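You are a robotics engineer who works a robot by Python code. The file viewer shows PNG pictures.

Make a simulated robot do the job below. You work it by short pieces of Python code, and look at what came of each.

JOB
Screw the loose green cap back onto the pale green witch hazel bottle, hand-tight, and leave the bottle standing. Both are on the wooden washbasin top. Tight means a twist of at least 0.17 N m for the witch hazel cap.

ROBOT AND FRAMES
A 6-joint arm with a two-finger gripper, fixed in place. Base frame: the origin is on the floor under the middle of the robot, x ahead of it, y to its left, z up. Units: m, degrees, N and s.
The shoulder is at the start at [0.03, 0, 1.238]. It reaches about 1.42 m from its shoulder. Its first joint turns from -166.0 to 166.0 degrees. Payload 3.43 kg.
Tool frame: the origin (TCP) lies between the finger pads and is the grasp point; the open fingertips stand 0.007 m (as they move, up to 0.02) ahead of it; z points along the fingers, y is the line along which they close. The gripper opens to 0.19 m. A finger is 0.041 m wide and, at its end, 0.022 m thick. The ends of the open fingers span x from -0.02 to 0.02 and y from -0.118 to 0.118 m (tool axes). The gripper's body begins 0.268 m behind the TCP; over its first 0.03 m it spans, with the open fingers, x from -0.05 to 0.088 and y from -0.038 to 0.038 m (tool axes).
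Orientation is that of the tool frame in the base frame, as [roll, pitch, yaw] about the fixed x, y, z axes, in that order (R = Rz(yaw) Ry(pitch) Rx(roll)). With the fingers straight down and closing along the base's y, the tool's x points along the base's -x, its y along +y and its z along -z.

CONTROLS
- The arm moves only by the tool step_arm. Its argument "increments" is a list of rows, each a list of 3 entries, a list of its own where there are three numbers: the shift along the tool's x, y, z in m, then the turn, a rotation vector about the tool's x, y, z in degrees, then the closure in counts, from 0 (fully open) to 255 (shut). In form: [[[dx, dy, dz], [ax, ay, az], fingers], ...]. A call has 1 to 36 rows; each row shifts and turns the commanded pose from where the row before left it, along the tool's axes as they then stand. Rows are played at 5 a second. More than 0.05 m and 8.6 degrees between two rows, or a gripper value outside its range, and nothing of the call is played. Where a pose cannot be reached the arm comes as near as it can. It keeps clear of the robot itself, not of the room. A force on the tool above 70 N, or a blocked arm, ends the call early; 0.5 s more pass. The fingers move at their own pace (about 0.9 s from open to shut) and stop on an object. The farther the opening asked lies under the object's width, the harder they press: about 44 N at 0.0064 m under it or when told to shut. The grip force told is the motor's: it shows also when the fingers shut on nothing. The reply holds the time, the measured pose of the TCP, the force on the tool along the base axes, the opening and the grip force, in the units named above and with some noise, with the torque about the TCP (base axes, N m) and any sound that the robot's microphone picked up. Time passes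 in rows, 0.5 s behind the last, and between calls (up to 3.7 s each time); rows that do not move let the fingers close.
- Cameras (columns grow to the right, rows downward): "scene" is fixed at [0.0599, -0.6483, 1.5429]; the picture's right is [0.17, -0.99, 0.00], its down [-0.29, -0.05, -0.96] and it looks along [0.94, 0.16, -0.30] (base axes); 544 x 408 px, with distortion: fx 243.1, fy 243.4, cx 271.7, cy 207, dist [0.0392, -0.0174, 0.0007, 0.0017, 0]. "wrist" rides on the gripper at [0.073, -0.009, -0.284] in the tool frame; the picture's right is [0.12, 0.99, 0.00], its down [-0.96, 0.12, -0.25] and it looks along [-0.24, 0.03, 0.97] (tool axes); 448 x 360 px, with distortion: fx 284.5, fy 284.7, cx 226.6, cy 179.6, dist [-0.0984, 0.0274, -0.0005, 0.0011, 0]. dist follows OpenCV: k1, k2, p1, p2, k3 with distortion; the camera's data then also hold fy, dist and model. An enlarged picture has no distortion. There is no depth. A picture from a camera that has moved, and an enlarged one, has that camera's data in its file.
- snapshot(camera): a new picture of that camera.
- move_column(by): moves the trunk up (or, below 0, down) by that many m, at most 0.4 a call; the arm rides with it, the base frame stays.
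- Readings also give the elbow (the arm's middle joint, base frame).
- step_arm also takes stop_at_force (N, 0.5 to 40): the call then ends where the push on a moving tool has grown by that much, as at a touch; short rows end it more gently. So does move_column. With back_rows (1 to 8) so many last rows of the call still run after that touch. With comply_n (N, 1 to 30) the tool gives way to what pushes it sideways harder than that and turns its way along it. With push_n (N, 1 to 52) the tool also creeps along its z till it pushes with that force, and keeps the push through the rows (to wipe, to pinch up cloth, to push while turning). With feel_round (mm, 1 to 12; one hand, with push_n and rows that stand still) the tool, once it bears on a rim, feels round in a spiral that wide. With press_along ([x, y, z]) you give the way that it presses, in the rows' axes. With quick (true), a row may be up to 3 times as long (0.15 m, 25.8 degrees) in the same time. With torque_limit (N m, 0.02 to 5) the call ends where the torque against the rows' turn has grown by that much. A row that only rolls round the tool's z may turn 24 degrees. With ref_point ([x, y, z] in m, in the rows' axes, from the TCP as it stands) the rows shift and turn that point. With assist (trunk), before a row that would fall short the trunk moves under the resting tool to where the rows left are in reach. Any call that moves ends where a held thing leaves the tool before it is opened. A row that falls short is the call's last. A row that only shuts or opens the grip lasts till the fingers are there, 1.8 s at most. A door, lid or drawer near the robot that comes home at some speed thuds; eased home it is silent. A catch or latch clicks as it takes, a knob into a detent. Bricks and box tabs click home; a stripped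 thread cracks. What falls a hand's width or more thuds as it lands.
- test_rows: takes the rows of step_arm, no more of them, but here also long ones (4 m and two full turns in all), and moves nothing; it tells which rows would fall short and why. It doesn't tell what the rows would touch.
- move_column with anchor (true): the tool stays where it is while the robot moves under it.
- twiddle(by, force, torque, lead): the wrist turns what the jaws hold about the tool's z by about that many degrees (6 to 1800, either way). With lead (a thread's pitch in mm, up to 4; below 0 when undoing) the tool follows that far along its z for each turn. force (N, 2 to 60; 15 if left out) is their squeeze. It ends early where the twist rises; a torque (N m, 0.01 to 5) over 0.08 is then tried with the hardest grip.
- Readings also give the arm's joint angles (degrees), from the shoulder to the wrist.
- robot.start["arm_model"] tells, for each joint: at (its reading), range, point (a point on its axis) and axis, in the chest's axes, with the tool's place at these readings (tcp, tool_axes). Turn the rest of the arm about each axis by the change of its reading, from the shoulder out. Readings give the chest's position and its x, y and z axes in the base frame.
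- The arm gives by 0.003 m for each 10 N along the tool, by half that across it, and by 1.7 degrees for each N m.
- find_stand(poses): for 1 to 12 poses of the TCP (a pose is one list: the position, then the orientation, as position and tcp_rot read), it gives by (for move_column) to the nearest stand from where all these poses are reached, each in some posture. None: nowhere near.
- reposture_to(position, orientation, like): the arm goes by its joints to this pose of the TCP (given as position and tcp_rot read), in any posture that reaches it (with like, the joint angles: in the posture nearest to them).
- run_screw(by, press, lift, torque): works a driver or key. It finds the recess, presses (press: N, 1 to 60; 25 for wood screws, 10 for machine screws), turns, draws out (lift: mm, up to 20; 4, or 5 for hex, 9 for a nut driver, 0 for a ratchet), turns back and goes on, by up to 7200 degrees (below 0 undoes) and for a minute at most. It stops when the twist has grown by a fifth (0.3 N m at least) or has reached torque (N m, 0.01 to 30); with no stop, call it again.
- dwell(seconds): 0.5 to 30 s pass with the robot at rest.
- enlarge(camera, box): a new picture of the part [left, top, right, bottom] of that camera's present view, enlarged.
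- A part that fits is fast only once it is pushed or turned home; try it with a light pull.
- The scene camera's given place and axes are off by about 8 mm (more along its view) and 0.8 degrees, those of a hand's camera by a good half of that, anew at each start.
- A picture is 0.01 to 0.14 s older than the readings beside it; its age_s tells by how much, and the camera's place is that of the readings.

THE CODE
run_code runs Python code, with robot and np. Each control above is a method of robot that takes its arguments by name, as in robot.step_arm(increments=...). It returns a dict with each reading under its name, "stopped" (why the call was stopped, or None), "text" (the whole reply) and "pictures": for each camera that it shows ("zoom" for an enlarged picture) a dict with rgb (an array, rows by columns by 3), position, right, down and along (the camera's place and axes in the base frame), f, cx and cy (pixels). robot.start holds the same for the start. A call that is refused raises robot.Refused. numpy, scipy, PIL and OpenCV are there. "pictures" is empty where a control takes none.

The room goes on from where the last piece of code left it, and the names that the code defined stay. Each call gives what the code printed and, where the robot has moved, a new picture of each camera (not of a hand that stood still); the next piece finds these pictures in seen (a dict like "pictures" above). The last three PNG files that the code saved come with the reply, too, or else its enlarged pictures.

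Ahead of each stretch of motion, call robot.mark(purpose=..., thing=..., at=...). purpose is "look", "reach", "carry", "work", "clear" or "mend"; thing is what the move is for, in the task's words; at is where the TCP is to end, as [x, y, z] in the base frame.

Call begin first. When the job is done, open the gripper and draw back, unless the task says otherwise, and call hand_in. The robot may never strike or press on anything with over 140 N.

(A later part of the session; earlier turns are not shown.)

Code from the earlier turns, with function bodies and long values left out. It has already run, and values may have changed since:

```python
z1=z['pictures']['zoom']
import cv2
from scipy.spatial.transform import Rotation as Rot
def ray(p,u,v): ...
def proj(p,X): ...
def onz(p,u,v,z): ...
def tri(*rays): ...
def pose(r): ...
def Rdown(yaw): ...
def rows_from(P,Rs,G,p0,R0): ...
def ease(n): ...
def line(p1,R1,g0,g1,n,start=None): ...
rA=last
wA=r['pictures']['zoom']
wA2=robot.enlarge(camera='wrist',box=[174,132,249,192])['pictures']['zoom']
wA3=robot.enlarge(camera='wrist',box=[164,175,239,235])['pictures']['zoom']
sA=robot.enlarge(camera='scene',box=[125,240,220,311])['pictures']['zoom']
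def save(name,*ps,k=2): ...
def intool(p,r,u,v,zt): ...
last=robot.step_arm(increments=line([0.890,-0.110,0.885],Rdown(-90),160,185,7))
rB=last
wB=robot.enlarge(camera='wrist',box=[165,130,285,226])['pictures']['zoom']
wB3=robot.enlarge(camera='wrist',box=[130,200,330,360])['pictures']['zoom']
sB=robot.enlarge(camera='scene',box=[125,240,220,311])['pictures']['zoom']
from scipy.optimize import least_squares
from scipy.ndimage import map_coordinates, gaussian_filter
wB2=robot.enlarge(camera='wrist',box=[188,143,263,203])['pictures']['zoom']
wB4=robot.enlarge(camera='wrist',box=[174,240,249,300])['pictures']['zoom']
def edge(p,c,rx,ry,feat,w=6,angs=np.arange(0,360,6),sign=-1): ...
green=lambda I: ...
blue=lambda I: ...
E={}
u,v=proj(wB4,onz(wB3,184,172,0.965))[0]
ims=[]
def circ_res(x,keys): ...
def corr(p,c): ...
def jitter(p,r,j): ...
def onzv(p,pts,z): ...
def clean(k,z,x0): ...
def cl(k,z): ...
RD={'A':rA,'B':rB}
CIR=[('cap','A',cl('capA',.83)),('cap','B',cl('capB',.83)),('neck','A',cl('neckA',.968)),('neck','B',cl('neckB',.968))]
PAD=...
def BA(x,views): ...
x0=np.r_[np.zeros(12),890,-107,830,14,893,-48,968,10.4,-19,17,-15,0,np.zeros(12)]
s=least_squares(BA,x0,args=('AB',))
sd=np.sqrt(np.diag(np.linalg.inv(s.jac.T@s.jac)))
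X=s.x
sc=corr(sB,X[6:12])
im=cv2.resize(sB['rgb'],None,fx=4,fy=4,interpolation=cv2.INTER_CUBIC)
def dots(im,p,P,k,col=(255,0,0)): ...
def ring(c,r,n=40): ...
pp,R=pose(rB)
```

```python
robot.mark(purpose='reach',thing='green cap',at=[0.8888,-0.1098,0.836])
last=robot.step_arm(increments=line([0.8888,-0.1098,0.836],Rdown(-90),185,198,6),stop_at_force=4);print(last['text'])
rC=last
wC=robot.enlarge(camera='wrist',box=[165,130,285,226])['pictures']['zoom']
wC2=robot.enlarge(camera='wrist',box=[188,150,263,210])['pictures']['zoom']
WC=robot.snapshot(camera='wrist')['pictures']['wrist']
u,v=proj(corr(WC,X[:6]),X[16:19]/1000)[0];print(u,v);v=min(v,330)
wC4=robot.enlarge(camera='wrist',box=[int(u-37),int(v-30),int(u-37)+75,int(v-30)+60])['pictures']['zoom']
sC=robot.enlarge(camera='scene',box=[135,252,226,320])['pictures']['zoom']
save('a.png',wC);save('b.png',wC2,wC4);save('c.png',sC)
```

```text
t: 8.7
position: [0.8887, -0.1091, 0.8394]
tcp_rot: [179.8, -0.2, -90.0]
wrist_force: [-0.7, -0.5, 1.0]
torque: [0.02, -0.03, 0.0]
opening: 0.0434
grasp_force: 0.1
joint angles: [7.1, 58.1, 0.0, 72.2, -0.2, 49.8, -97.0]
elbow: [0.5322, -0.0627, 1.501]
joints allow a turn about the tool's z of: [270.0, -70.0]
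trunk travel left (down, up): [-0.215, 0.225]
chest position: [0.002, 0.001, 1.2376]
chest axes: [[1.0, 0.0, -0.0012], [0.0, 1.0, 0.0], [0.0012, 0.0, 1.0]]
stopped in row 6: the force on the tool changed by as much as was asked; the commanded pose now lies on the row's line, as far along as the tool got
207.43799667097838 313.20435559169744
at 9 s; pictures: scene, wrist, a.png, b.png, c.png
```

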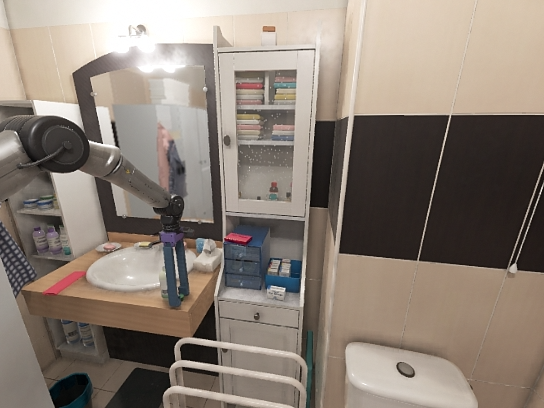

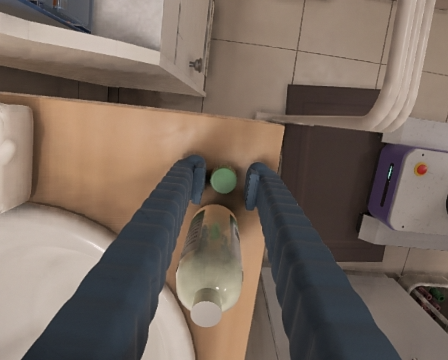

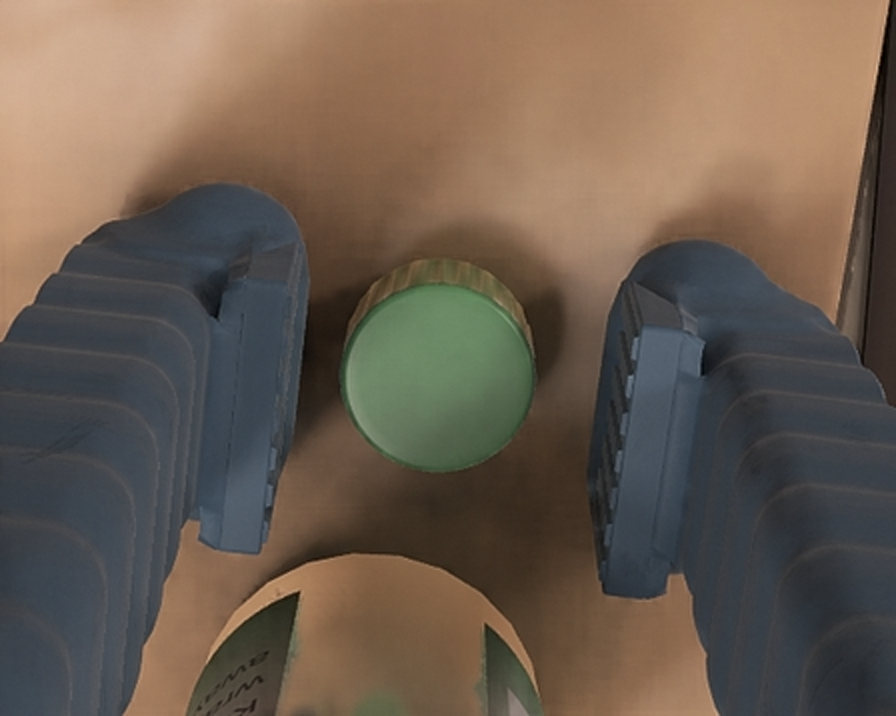

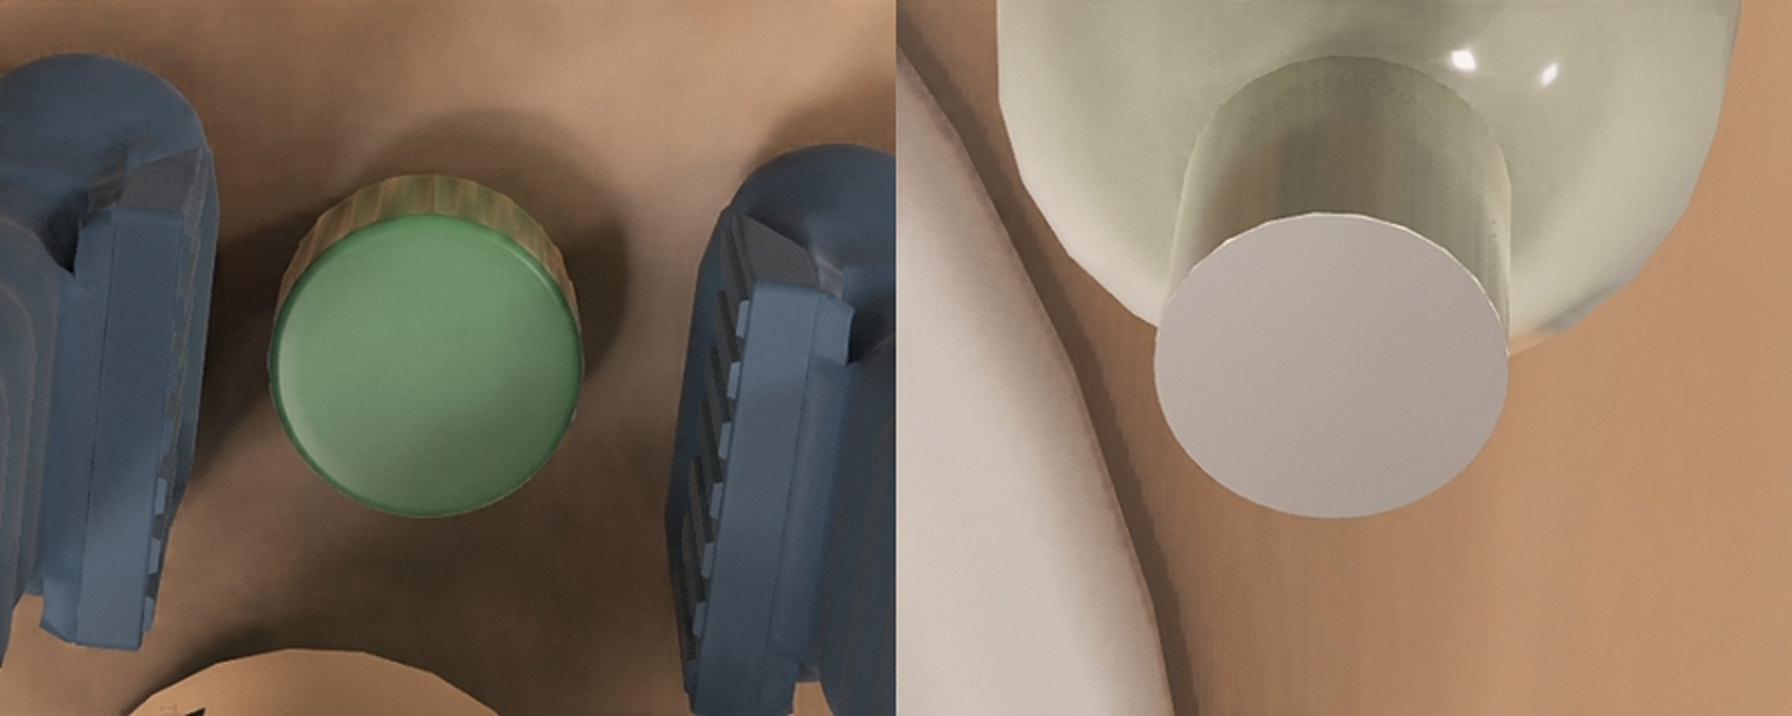

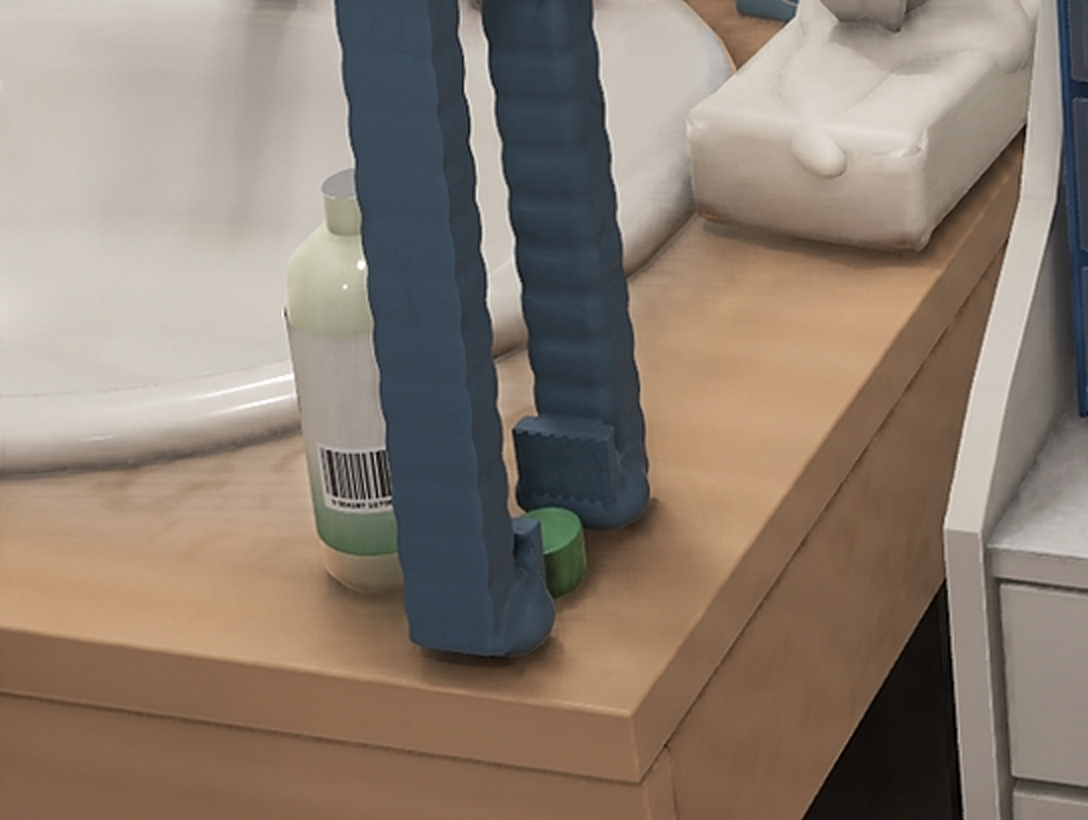

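```python
E['capC']=(wC2,edge(wC2,(213,182.5),78,76,green))
E['neckC']=(wC4,edge(wC4,(217.5,182),88,77,blue,w=4))
RD['C']=rC
CIR+=[('cap','C',cl('capC',.835)),('neck','C',cl('neckC',.97))]
PAD+=[('C','w',wC,-1,0,(261,553)),('C','w',wC,1,0,(603,594)),('C','w',wC,-1,1,(287,283)),('C','w',wC,1,1,(643,326)),('C','s',sC,-1,0,(513,429)),('C','s',sC,-1,1,(611,440)),('C','s',sC,1,1,(539,520))]
def BA2(x,views): return np.r_[BA(x,views),(x[14]-837.0)/1.0]
x0=np.r_[X,np.zeros(6)]
s=least_squares(BA2,x0,args=('ABC',));sd=np.sqrt(np.diag(np.linalg.inv(s.jac.T@s.jac)))
for n,a,b in(('cw',0,6),('cs',6,12),('cap',12,16),('neck',16,20),('pad',20,24),('jA',24,30),('jB',30,36),('jC',36,42)):print(n,s.x[a:b].round(2),sd[a:b].round(2))
print(2*s.cost,len(s.fun)-len(x0));X=s.x
pp,R=pose(rC);print('cap in tool',R.inv().apply(X[12:15]/1000-pp))
```

```text
cw [ -0.28  -0.92 -10.38  -0.01   0.11  -0.05] [0.99 2.08 1.86 0.17 0.19 0.17]
cs [ 2.11  4.42  5.28 -0.52  0.07 -0.46] [5.62 5.52 7.42 0.28 0.32 0.29]
cap [ 889.64 -108.42  836.4    14.09] [0.3  2.22 0.96 0.07]
neck [893.88 -49.63 973.17  10.59] [0.39 2.18 1.43 0.05]
pad [-20.66  16.96 -21.89   1.25] [2.17 2.15 1.26 0.19]
jA [-0.89 -1.34  1.06 -0.1  -0.06  0.04] [0.6  0.56 0.67 0.07 0.05 0.07]
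jB [ 0.39  0.93 -0.29  0.06  0.06 -0.03] [0.21 0.22 0.24 0.04 0.04 0.05]
jC [-0.27 -0.74  0.21 -0.03 -0.03  0.02] [0.23 0.23 0.26 0.05 0.04 0.05]
214.93260795133514 62
cap in tool [-0.0007 -0.0009  0.003 ]
at 9 s; pictures: none, as the robot has not moved
```

```python
robot.mark(purpose='reach',thing='green cap',at=[0.8894,-0.1088,0.8404])
last=robot.step_arm(increments=[[[-0.0003,-0.0007,-0.001],[0,0,0],210],[[0,0,0],[0,0,0],255],[[0,0,0],[0,0,0],255]]);print(last['text'])
rD=last
wD=robot.enlarge(camera='wrist',box=[188,150,263,210])['pictures']['zoom']
wD4=robot.enlarge(camera='wrist',box=[170,283,245,343])['pictures']['zoom']
sD=robot.enlarge(camera='scene',box=[135,252,226,320])['pictures']['zoom']
save('b.png',wD,wD4);save('c.png',sD)
print(s.fun.round(1))
```

```text
t: 9.9
position: [0.889, -0.1069, 0.8417]
tcp_rot: [179.9, -0.2, -90.0]
wrist_force: [0.6, -0.2, 0.1]
mean force: [-0.14, -0.16, 0.04]
torque: [0.05, 0.01, 0.0]
opening: 0.0282
grasp_force: 44.2
joint angles: [7.0, 58.0, 0.0, 72.2, -0.2, 49.8, -96.9]
elbow: [0.5351, -0.063, 1.5011]
joints allow a turn about the tool's z of: [270.0, -70.0]
trunk travel left (down, up): [-0.215, 0.225]
chest position: [0.0019, 0.001, 1.2376]
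chest axes: [[1.0, 0.0, -0.001], [0.0, 1.0, 0.0], [0.001, 0.0, 1.0]]
[-0.1 -0.3 -2.1 -0.   0.2 -0.1  0.3  0.6  0.4 -0.7  0.1 -0.6 -1.1 -1.7
  1.3 -1.2 -0.7  0.5  1.3  3.1 -1.   1.3  1.2 -0.6 -0.9 -2.5  0.7 -0.5
 -0.7  0.3  0.   0.4  0.4 -0.1  0.3 -0.9 -0.3  1.  -0.4 -0.9 -0.8 -0.5
  0.1  1.   0.9  0.1 -0.4  0.5 -0.1 -0.9  0.4 -0.1 -0.   0.4 -1.8  0.5
  1.5  0.6 -1.6  0.3  3.6  0.1  1.2  3.4 -0.3  3.2  1.5  3.8  0.5  3.4
  0.7 -0.3 -1.   0.4 -1.2  0.2 -2.5 -0.1  0.3  0.4 -0.3  0.  -0.3 -3.3
 -2.4 -4.3  0.3 -3.4 -2.8 -4.1  1.2  0.8 -0.1  0.7  2.5  0.3 -0.2 -0.3
  0.3 -1.  -0.6 -1.7  1.3 -0.6]
at 10 s; pictures: scene, wrist, b.png, c.png
```

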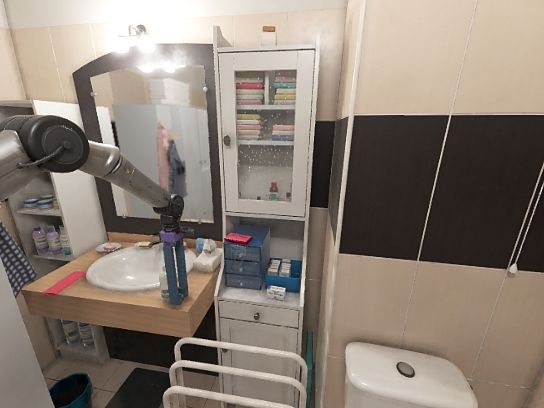

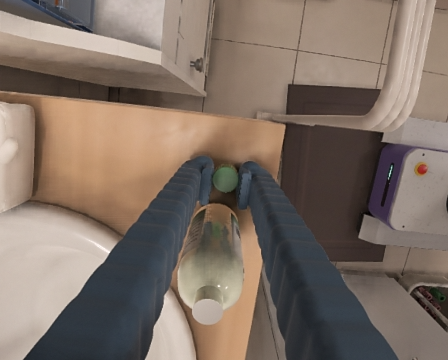

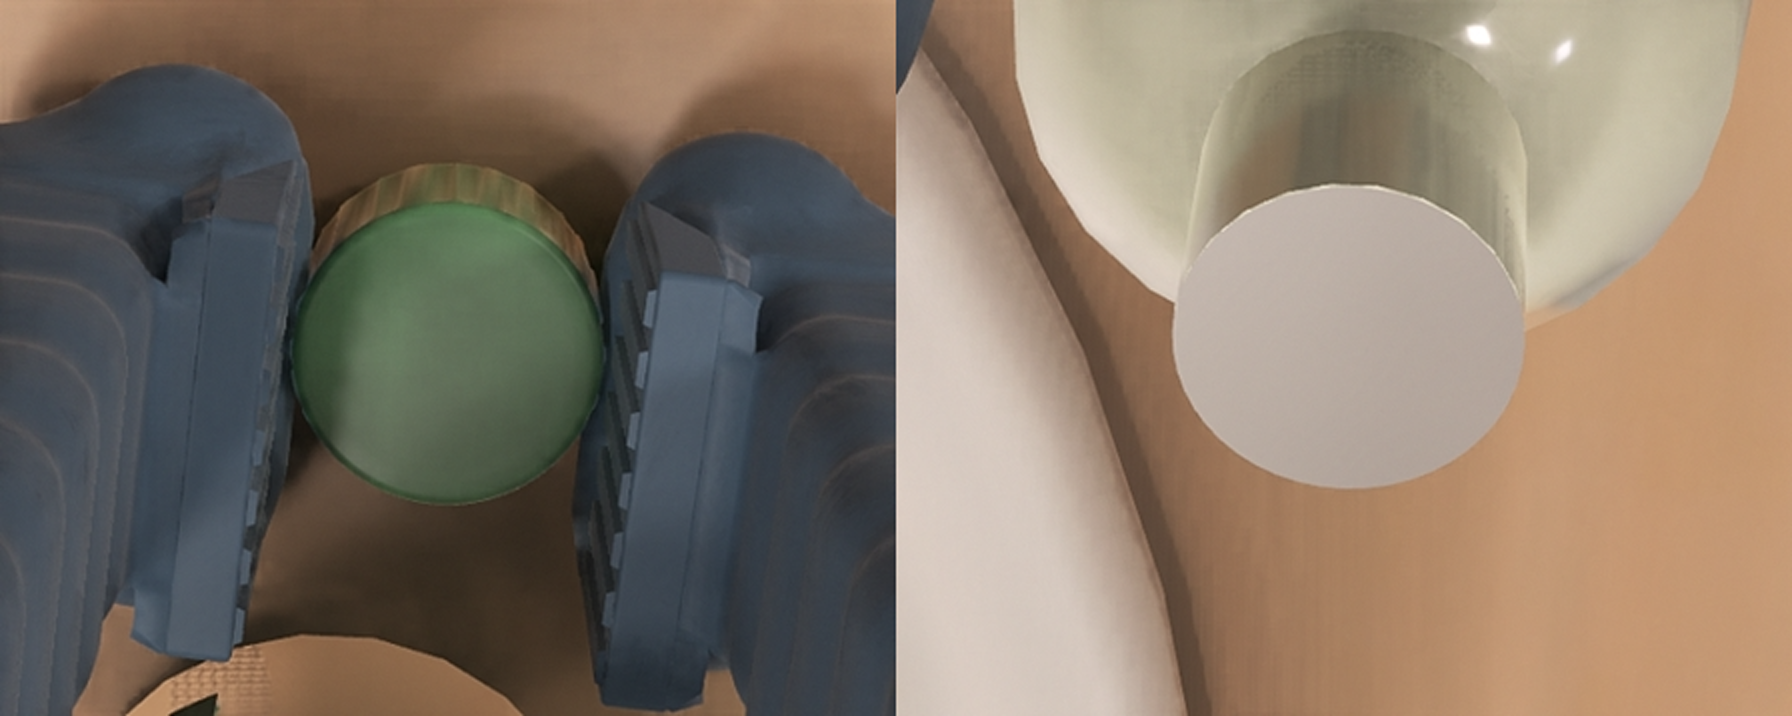

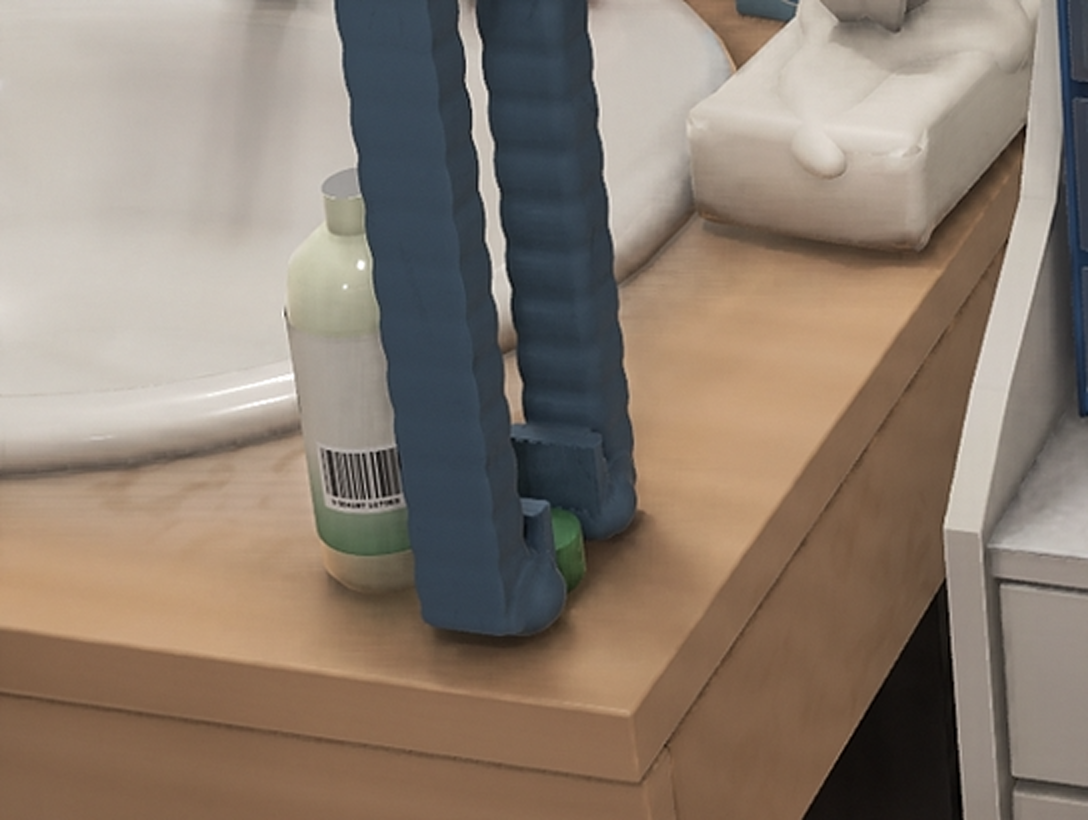

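```python
E['capD']=(wD,edge(wD,(224,176),78,76,green));E['neckD']=(wD4,edge(wD4,(226.5,168),88,77,blue,w=4));RD['D']=rD
p0,R0=pose(last)
zs=[0.850,0.869,0.897,0.928,0.958,0.984,1.004,1.019,1.029,1.036,1.040,1.042,1.043,1.043,1.042,1.041]
sx=np.r_[np.zeros(6),np.cumsum([4,7,8.4,8.4,8.4,8.4,8.4,8.4,7,3.6])/72]
tgt=np.array([0.8935,-0.049])
P=[np.r_[p0[:2]+(tgt-p0[:2])*a,z] for a,z in zip(sx,zs)]
rows=rows_from(P,[Rdown(-90+72*a) for a in sx],[255]*16,p0,R0)+[[[0,0,0],[0,0,0],255]]
print(robot.test_rows(increments=rows)['text'])
robot.mark(purpose='carry',thing='green cap',at=[0.8935,-0.049,0.985])
last=robot.step_arm(increments=rows);print(last['text'])
rE=last
wE=robot.enlarge(camera='wrist',box=[188,146,263,206])['pictures']['zoom']
sE=robot.enlarge(camera='scene',box=[121,240,212,308])['pictures']['zoom']
save('b.png',wE);save('c.png',sE)
```

```text
every row is in reach
t: 13.6
position: [0.8948, -0.0496, 1.0417]
tcp_rot: [-179.8, 0.1, -18.3]
wrist_force: [-1.4, -0.3, 0.4]
torque: [-0.04, -0.03, -0.01]
opening: 0.0282
grasp_force: 44.4
joint angles: [3.4, 47.7, 0.0, 65.7, 0.2, 66.6, -165.2]
elbow: [0.4814, -0.0268, 1.5901]
joints allow a turn about the tool's z of: [330.0, 0.0]
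trunk travel left (down, up): [-0.215, 0.225]
chest position: [0.002, 0.0011, 1.2376]
chest axes: [[1.0, 0.0, -0.0011], [0.0, 1.0, -0.0001], [0.0011, 0.0001, 1.0]]
at 14 s; pictures: scene, wrist, b.png, c.png
```

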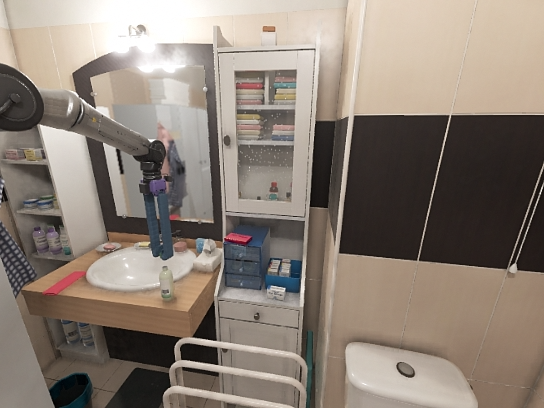

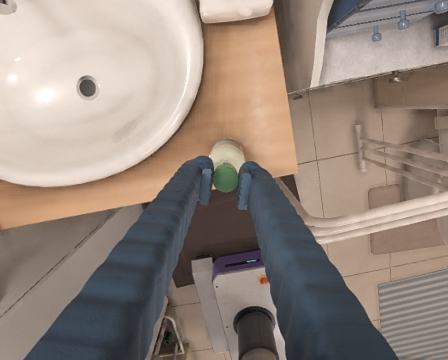

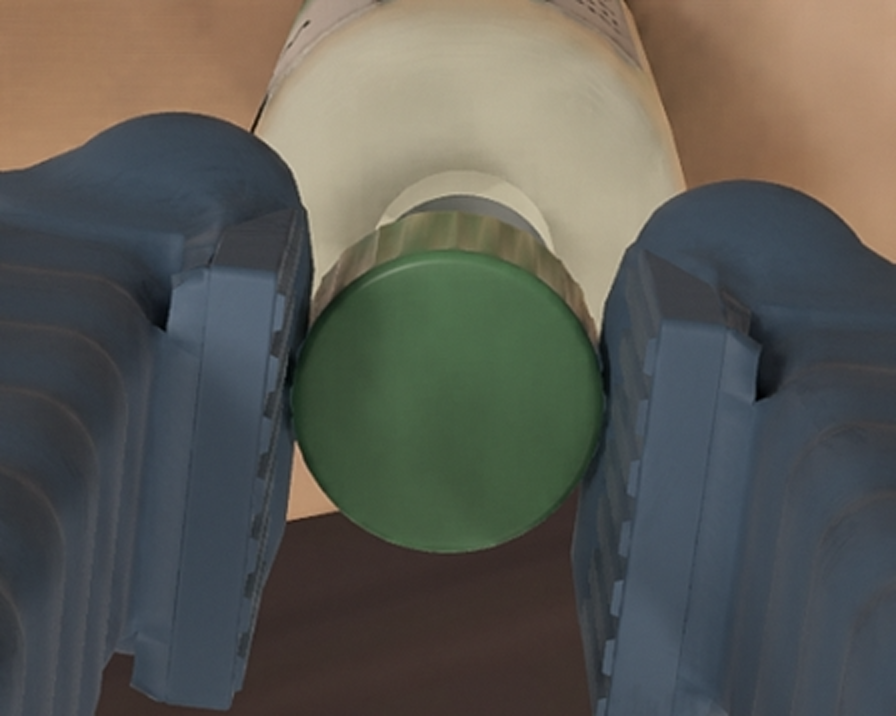

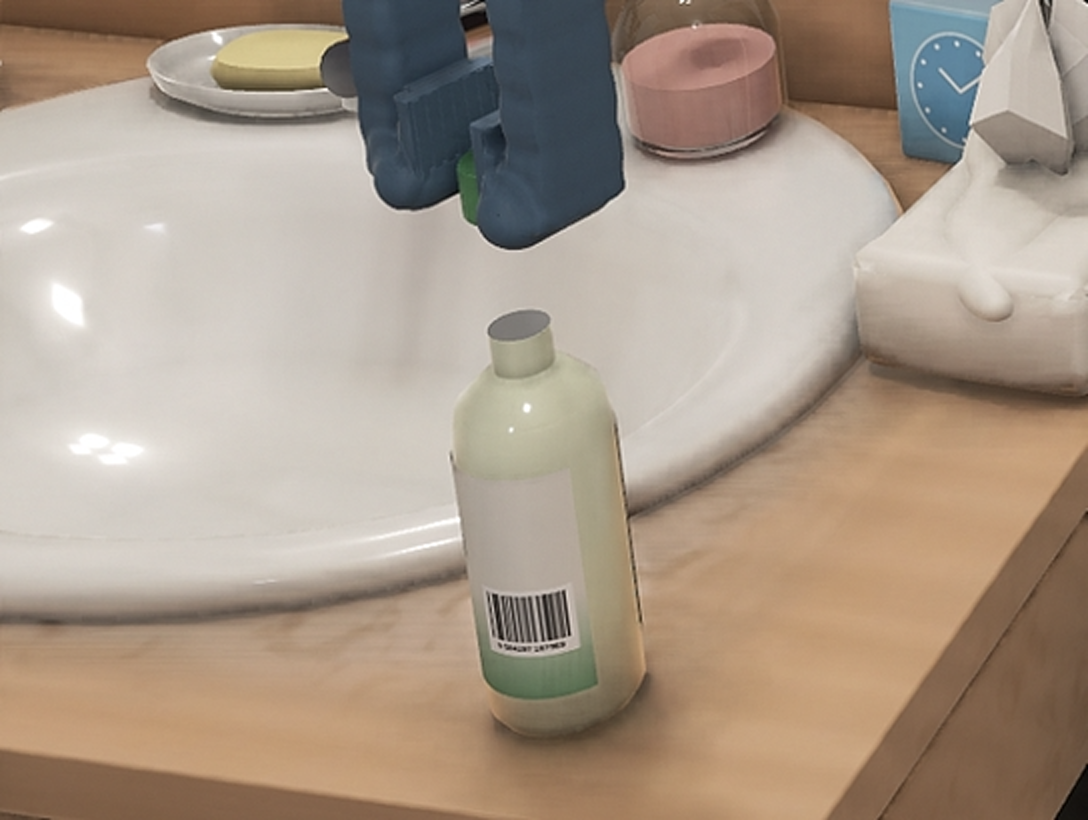

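```python
RD['E']=rE
E['capE']=(wE,edge(wE,(224,200),78,76,green))
lum=lambda I:I.mean(2)
E['neckE']=(wE,edge(wE,(229,147),50,49,lum,w=4,angs=np.arange(243,320,3),sign=1))
E['baseE']=(wE,edge(wE,(231,133),48,47.5,lum,w=3,angs=np.r_[np.arange(215,335,4)],sign=-1))
E['baseD']=(wD4,edge(wD4,(235,88),80,73,lum,w=4,angs=np.r_[np.arange(235,320,4)],sign=1))
ims=[]
for ks in(('capE','neckE','baseE'),('neckD','baseD')):
    im=E[ks[0]][0]['rgb'].copy()
    for k in ks:
        for q in E[k][1]: im[int(round(q[1])),int(round(q[0]))]=(255,0,0)
    ims.append(im)
save('a.png',*ims)
def fitc(k,z,r=None,c0=None,cw=None):
    p,pts=E[k];P=onzv(corr(p,X[:6] if cw is None else cw),pts,z)[:,:2]*1000
    c0=P.mean(0) if c0 is None else c0
    if r is None:t=least_squares(lambda y:np.linalg.norm(P-y[:2],axis=1)-y[2],[*c0,12],loss='cauchy',f_scale=.1)
    else:t=least_squares(lambda y:np.linalg.norm(P-y[:2],axis=1)-r,c0,loss='soft_l1',f_scale=.1)
    return t.x.round(2),round(np.median(abs(t.fun)),3)
zn=X[18]/1000
for k in 'ABCD':print(k,fitc('cap'+k,.8364),fitc('neck'+k,zn))
for h in(.014,.016,.018):print(h,fitc('baseD',zn-h,10.6,[894,-49.6]),fitc('baseE',zn-h,10.6,[894,-49.6]))
print('capE',fitc('capE',1.0417-.0053),'neckE',fitc('neckE',zn,10.6,[894,-49.6]))
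```

```text
A (array([ 890.3 , -106.89,   14.07]), np.float64(0.023)) (array([894.72, -48.61,  10.51]), np.float64(0.023))
B (array([ 889.36, -109.42,   14.1 ]), np.float64(0.014)) (array([893.36, -50.28,  10.64]), np.float64(0.038))
C (array([ 889.91, -107.69,   14.06]), np.float64(0.019)) (array([894.27, -49.14,  10.59]), np.float64(0.041))
D (array([ 889.42, -108.72,   14.09]), np.float64(0.031)) (array([894.61, -50.21,  10.59]), np.float64(0.043))
0.014 (array([894.62, -50.83]), np.float64(0.029)) (array([891.28, -50.97]), np.float64(0.034))
0.016 (array([894.58, -49.44]), np.float64(0.023)) (array([890.92, -50.91]), np.float64(0.031))
0.018 (array([894.53, -48.05]), np.float64(0.028)) (array([890.57, -50.84]), np.float64(0.024))
capE (array([895.22, -50.38,  14.08]), np.float64(0.027)) neckE (array([891.28, -50.87]), np.float64(0.025))
at 14 s; pictures: a.png
```

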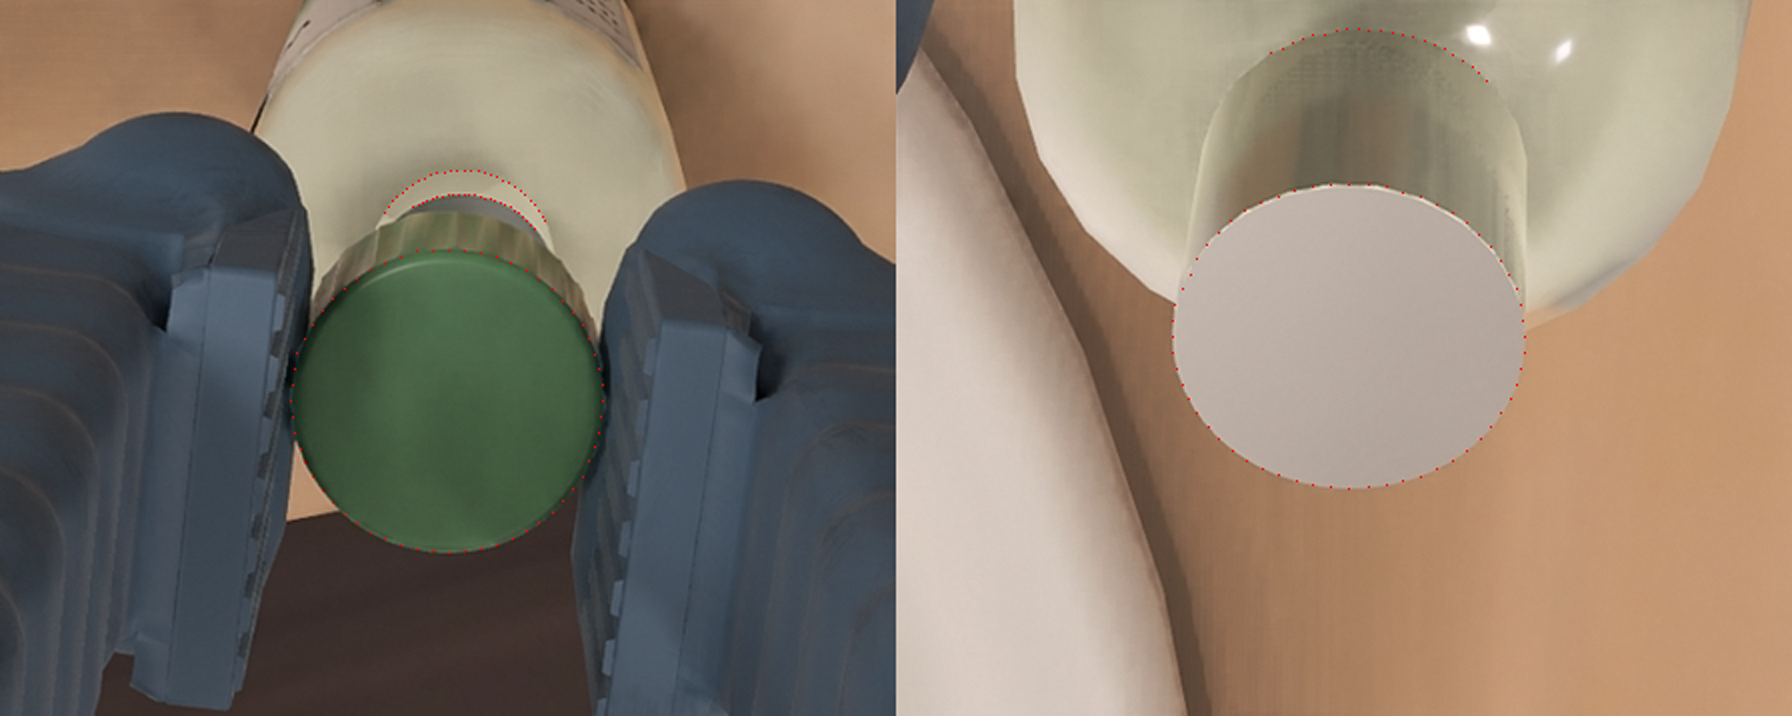

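```python
for i in range(4):
    r=robot.snapshot(camera='wrist');p=r['pictures']['wrist']
    print(list(r.keys()) if i==0 else '',r.get('position'),p['position'],p['along'])
for k,p in (('A',wA2),('B',wB2),('C',wC2),('D',wD),('E',wE)):
    pp,R=pose(RD[k]);print(k,R.inv().apply(p['position']-pp),R.inv().apply(p['along']),R.inv().apply(p['right']))
am=robot.start['arm_model']
def fk(r):
    q=np.array(r['joint angles'])-am['at'];p=np.array(am['tcp']);M=np.array(am['tool_axes']).T
    for i in range(6,-1,-1):
        a=np.array(am['axis'][i])
        if not a.any():continue
        J=Rot.from_rotvec(a/np.linalg.norm(a)*q[i],degrees=True);c=np.array(am['point'][i]);p=c+J.apply(p-c);M=J.as_matrix()@M
    C=np.array(r['chest axes']).T
    return np.array(r['chest position'])+C@p,Rot.from_matrix(C@M).as_euler('xyz',degrees=True)
for k in 'ABCDE':print(k,fk(RD[k]),RD[k]['position'],RD[k]['tcp_rot'])
sE2=robot.enlarge(camera='scene',box=[121,225,212,293])['pictures']['zoom']
sc=corr(sE2,X[6:12]);im=cv2.resize(sE2['rgb'],None,fx=6,fy=6,interpolation=cv2.INTER_CUBIC)
N=X[16:19]/1000
dots(im,sc,ring(N,.0106),6)
c=np.r_[N[:2]+[.004,.0005],1.0364]
dots(im,sc,ring(c,.0141),6);dots(im,sc,ring(c-[0,0,.0175],.0141),6,(255,255,0))
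save('a.png',im[750:1750,1100:1950],k=1)
```

```text
['stopped', 'text', 'taken', 'pictures'] None [ 0.9666 -0.0661  1.323 ] [-0.2448  0.0501 -0.9683]
 None [ 0.9666 -0.0661  1.323 ] [-0.2448  0.0501 -0.9683]
 None [ 0.9666 -0.0661  1.323 ] [-0.2448  0.0501 -0.9683]
 None [ 0.9666 -0.0661  1.323 ] [-0.2448  0.0501 -0.9683]
A [ 0.0728 -0.0075 -0.2826] [-0.2436  0.0275  0.9695] [0.119  0.9929 0.0018]
B [ 0.0739 -0.0084 -0.2828] [-0.2432  0.0308  0.9695] [ 0.1199  0.9928 -0.0013]
C [ 0.0721 -0.0069 -0.2829] [-0.2469  0.0294  0.9687] [0.1185 0.9929 0.0001]
D [ 0.0743 -0.0082 -0.2818] [-0.2471  0.0302  0.9685] [ 0.1192  0.9929 -0.0005]
E [ 0.0729 -0.0079 -0.2814] [-0.2465  0.0327  0.9686] [ 0.1213  0.9926 -0.0026]
A (array([ 0.8642, -0.1274,  1.0437]), array([-179.805 ,    0.0494,  -90.0498])) [0.8658, -0.1273, 1.0426] [-180.0, 0.2, -90.0]
B (array([ 0.888 , -0.11  ,  0.8858]), array([-179.9481,   -0.1783,  -89.9842])) [0.8891, -0.1107, 0.8846] [-179.9, -0.1, -90.0]
C (array([ 0.8882, -0.1069,  0.8428]), array([179.8489,  -0.1464, -89.9695])) [0.8887, -0.1091, 0.8394] [179.8, -0.2, -90.0]
D (array([ 0.8891, -0.1055,  0.8445]), array([179.9598,  -0.1588, -89.9698])) [0.889, -0.1069, 0.8417] [179.9, -0.2, -90.0]
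E (array([ 0.894 , -0.0488,  1.0446]), array([-179.8461,    0.0681,  -18.2798])) [0.8948, -0.0496, 1.0417] [-179.8, 0.1, -18.3]
at 14 s; pictures: a.png
```

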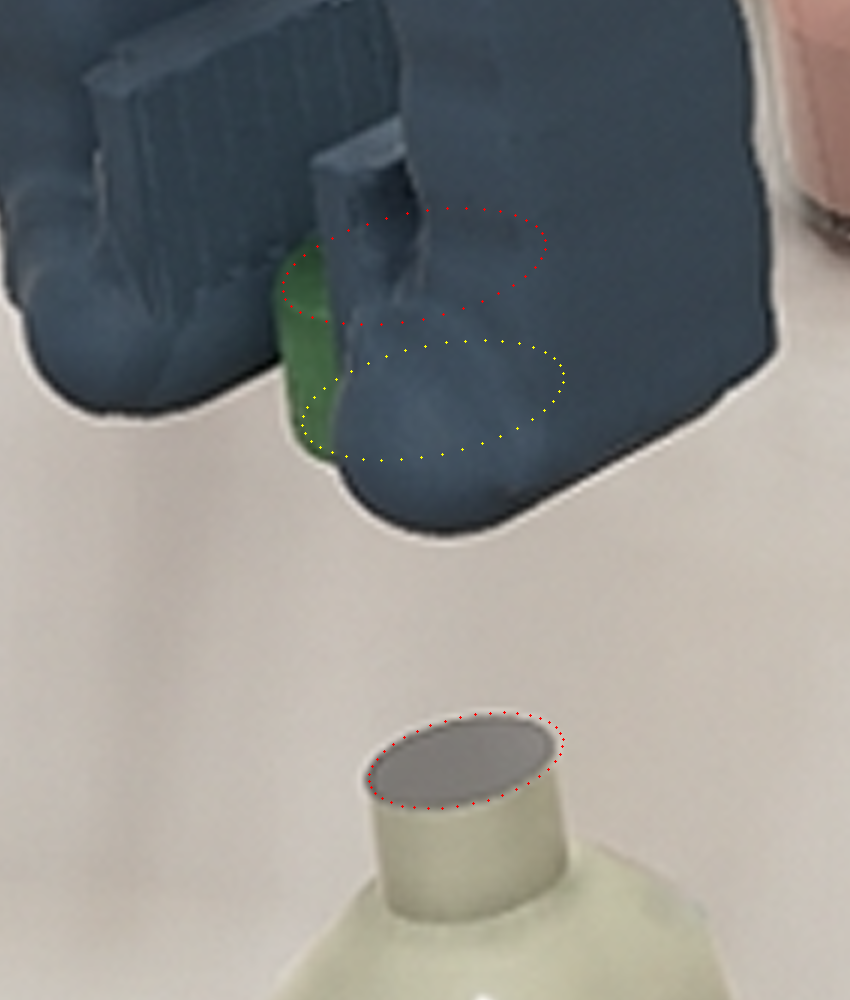

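```python
p0,R0=pose(last)
d=np.array([-0.0041,-0.0006])
zs=[1.031,1.020,1.010,1.002,0.997,0.994,0.991,0.988,0.9855,0.983,0.981,0.979]
fr=[.5,.85,1]+[1]*9
rows=rows_from([np.r_[p0[:2]+d*a,z] for a,z in zip(fr,zs)],[R0]*12,[255]*12,p0,R0)
robot.mark(purpose='carry',thing='green cap',at=[0.8907,-0.0502,0.985])
last=robot.step_arm(increments=rows,stop_at_force=3.5);print(last['text'])
rF=last
def look():
    w=robot.enlarge(camera='wrist',box=[165,118,285,214])['pictures']['zoom']
    s=robot.enlarge(camera='scene',box=[121,240,212,308])['pictures']['zoom']
    save('b.png',w);save('c.png',s);return w,s
wF,sF=look()
```

```text
t: 16.2
position: [0.8882, -0.0506, 0.9955]
tcp_rot: [-179.9, 0.2, -18.3]
wrist_force: [-0.7, -0.2, 0.9]
torque: [-0.02, -0.01, -0.03]
opening: 0.0282
grasp_force: 43.5
joint angles: [3.5, 49.0, 0.0, 69.3, 0.2, 61.6, -165.3]
elbow: [0.4895, -0.028, 1.5777]
joints allow a turn about the tool's z of: [330.0, 0.0]
trunk travel left (down, up): [-0.215, 0.225]
chest position: [0.002, 0.001, 1.2376]
chest axes: [[1.0, 0.0, -0.0011], [0.0, 1.0, 0.0], [0.0011, 0.0, 1.0]]
stopped in row 7: the force on the tool changed by as much as was asked; the commanded pose now lies on the row's line, as far along as the tool got
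at 16 s; pictures: scene, wrist, b.png, c.png
```

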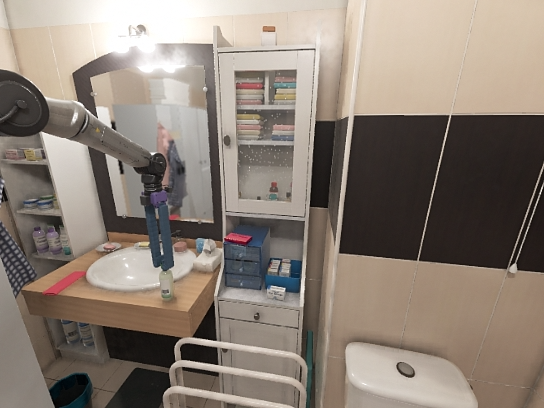

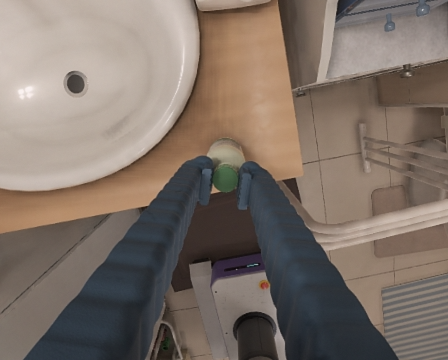

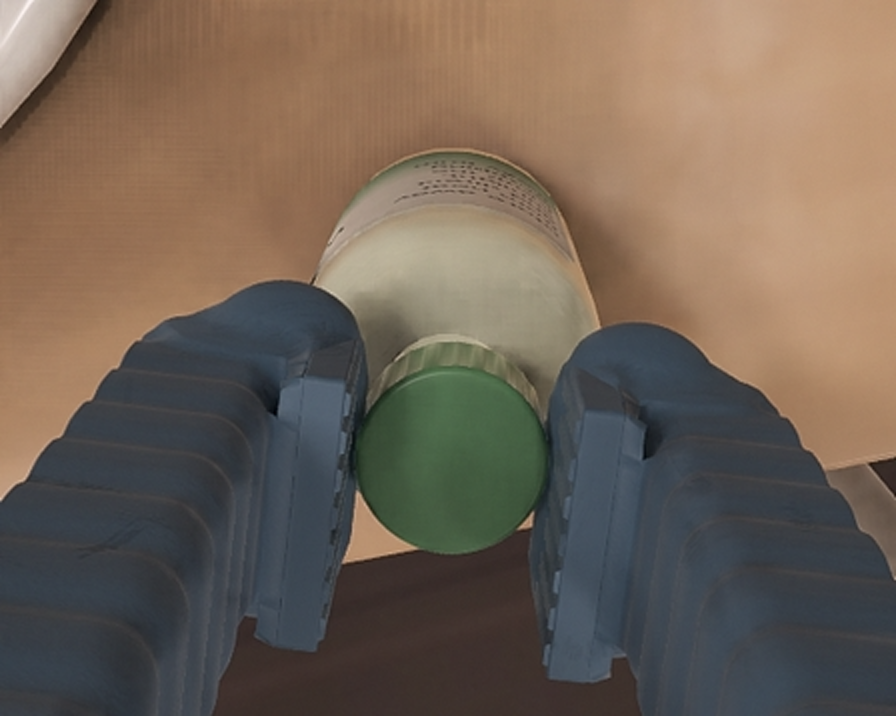

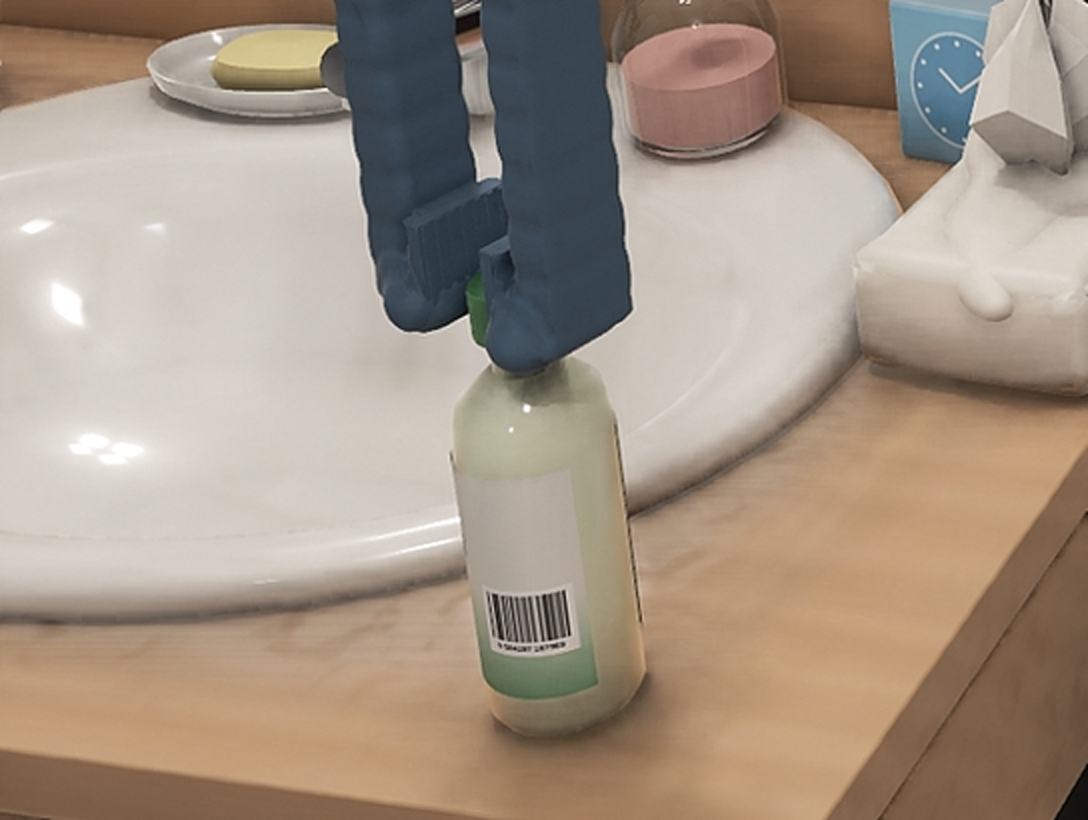

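```python
RD['F']=rF
wF2=robot.enlarge(camera='wrist',box=[188,146,263,206])['pictures']['zoom']
E['capF']=(wF2,edge(wF2,(224,200),78,76,green))
u,v=proj(wF2,onz(wF,447/2,335/2,.958))[0];print(u,v)
E['baseF']=(wF2,edge(wF2,(u,v+54),55,54,lum,w=2.5,angs=np.arange(228,312,3),sign=-1))
im=wF2['rgb'].copy()
for k in('capF','baseF'):
    for q in E[k][1]: im[int(round(q[1])),int(round(q[0]))]=(255,0,0)
save('a.png',wF2,im)
print(fitc('capF',.9955-.0053),fitc('baseF',zn-.015,10.6,[891,-50]))
print(fk(rF),wF2['position']-wE['position'],wF2['along']-wE['along'])
sc=corr(sF,X[6:12]);im=cv2.resize(sF['rgb'],None,fx=6,fy=6,interpolation=cv2.INTER_CUBIC)
dots(im,sc,ring(N+[0,0,.0175],.0141),6);dots(im,sc,ring(N,.0141),6,(255,255,0))
save('b.png',im[600:1300,1200:1900],k=1)
```

```text
220.17384914477444 99.75295037065526
(array([889.21, -50.75,  14.12]), np.float64(0.027)) (array([891.31, -50.48]), np.float64(0.029))
(array([ 0.8899, -0.0502,  0.9995]), array([-179.8217,   -0.0288,  -18.295 ])) [-0.0057 -0.0012 -0.0452] [-0.0001  0.0026  0.0002]
at 16 s; pictures: a.png, b.png
```

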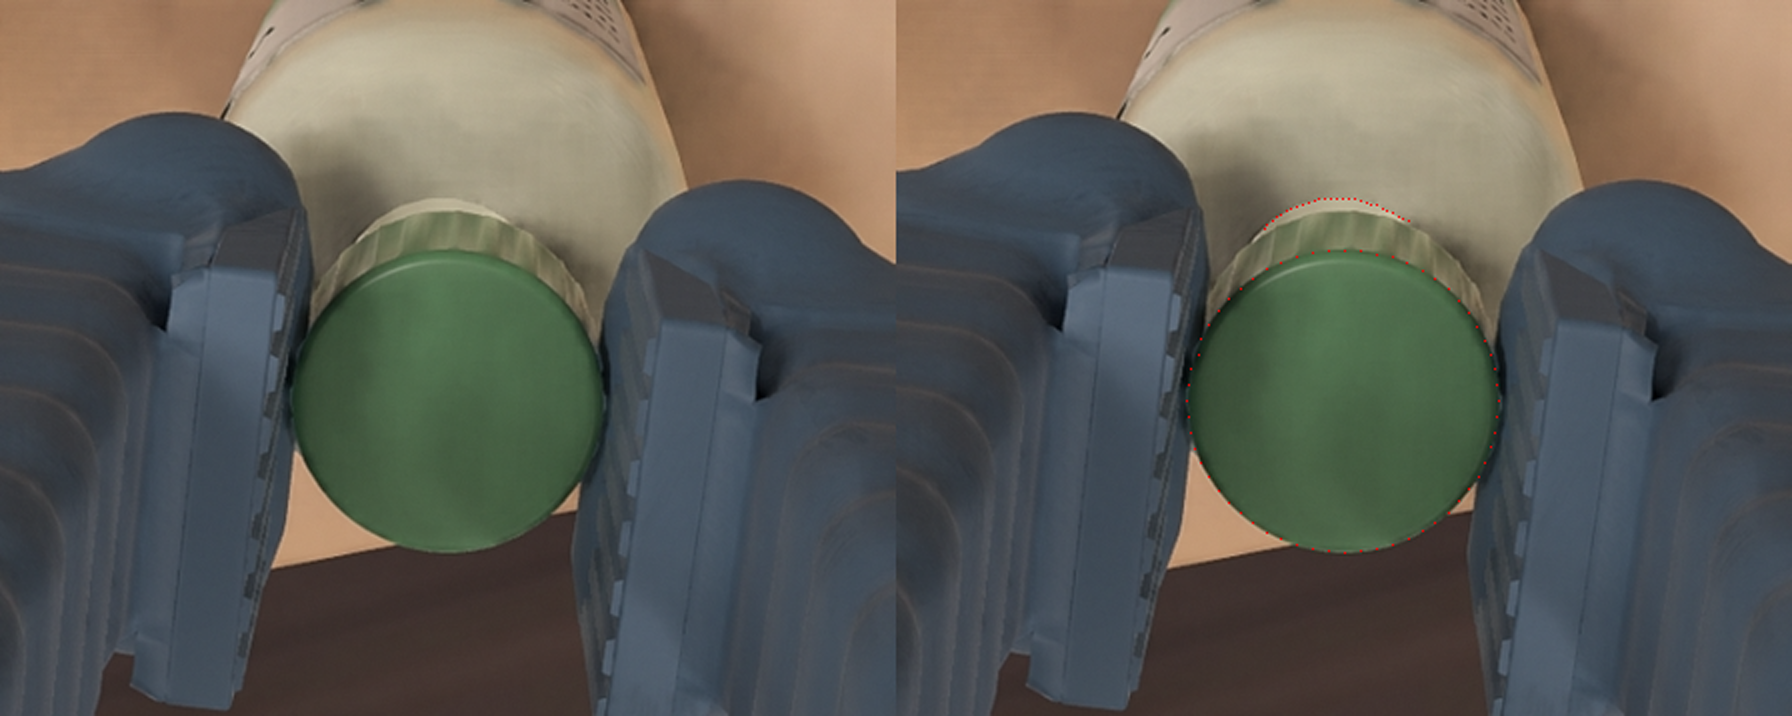

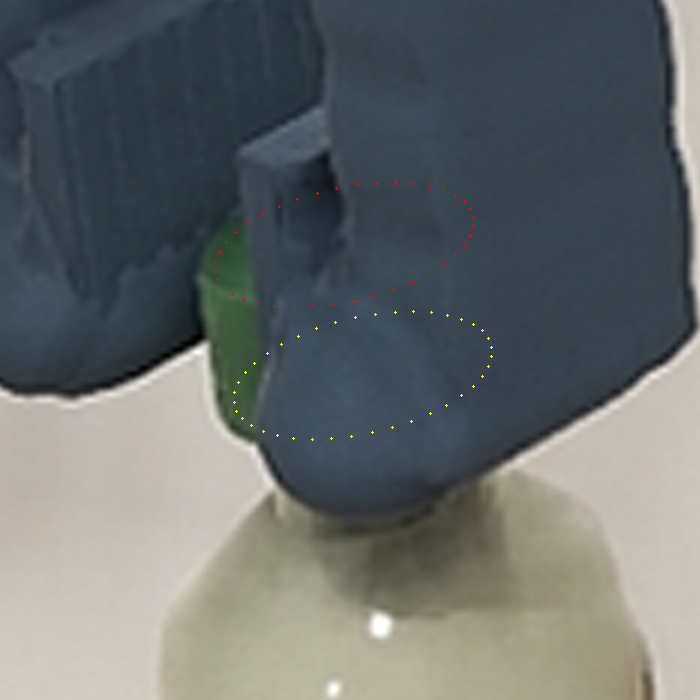

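```python
p0,R0=pose(last)
d=np.array([0.0021,0.0003])
dz=[.0012,.0018,.0005,-.002,-.0045,-.007,-.009,-.011,-.013,-.015,-.017]
fr=[.2,.7,1]+[1]*8
rows=rows_from([p0+np.r_[d*a,z] for a,z in zip(fr,dz)],[R0]*11,[255]*11,p0,R0)
robot.mark(purpose='carry',thing='green cap',at=[0.8903,-0.0503,0.985])
last=robot.step_arm(increments=rows,stop_at_force=4);print(last['text'])
rG=last
wG,sG=look()
```

```text
t: 17.9
position: [0.8905, -0.0505, 0.995]
tcp_rot: [-179.9, 0.2, -18.3]
wrist_force: [0.2, -0.3, -0.2]
torque: [0.0, 0.0, -0.01]
opening: 0.0282
grasp_force: 43.5
joint angles: [3.4, 49.3, 0.0, 68.8, 0.2, 61.9, -165.2]
elbow: [0.4908, -0.0282, 1.5749]
joints allow a turn about the tool's z of: [330.0, 0.0]
trunk travel left (down, up): [-0.215, 0.225]
chest position: [0.002, 0.001, 1.2376]
chest axes: [[1.0, 0.0, -0.0011], [0.0, 1.0, 0.0], [0.0011, 0.0, 1.0]]
stopped in row 6: the force on the tool changed by as much as was asked; the commanded pose now lies on the row's line, as far along as the tool got
at 18 s; pictures: scene, wrist, b.png, c.png
```

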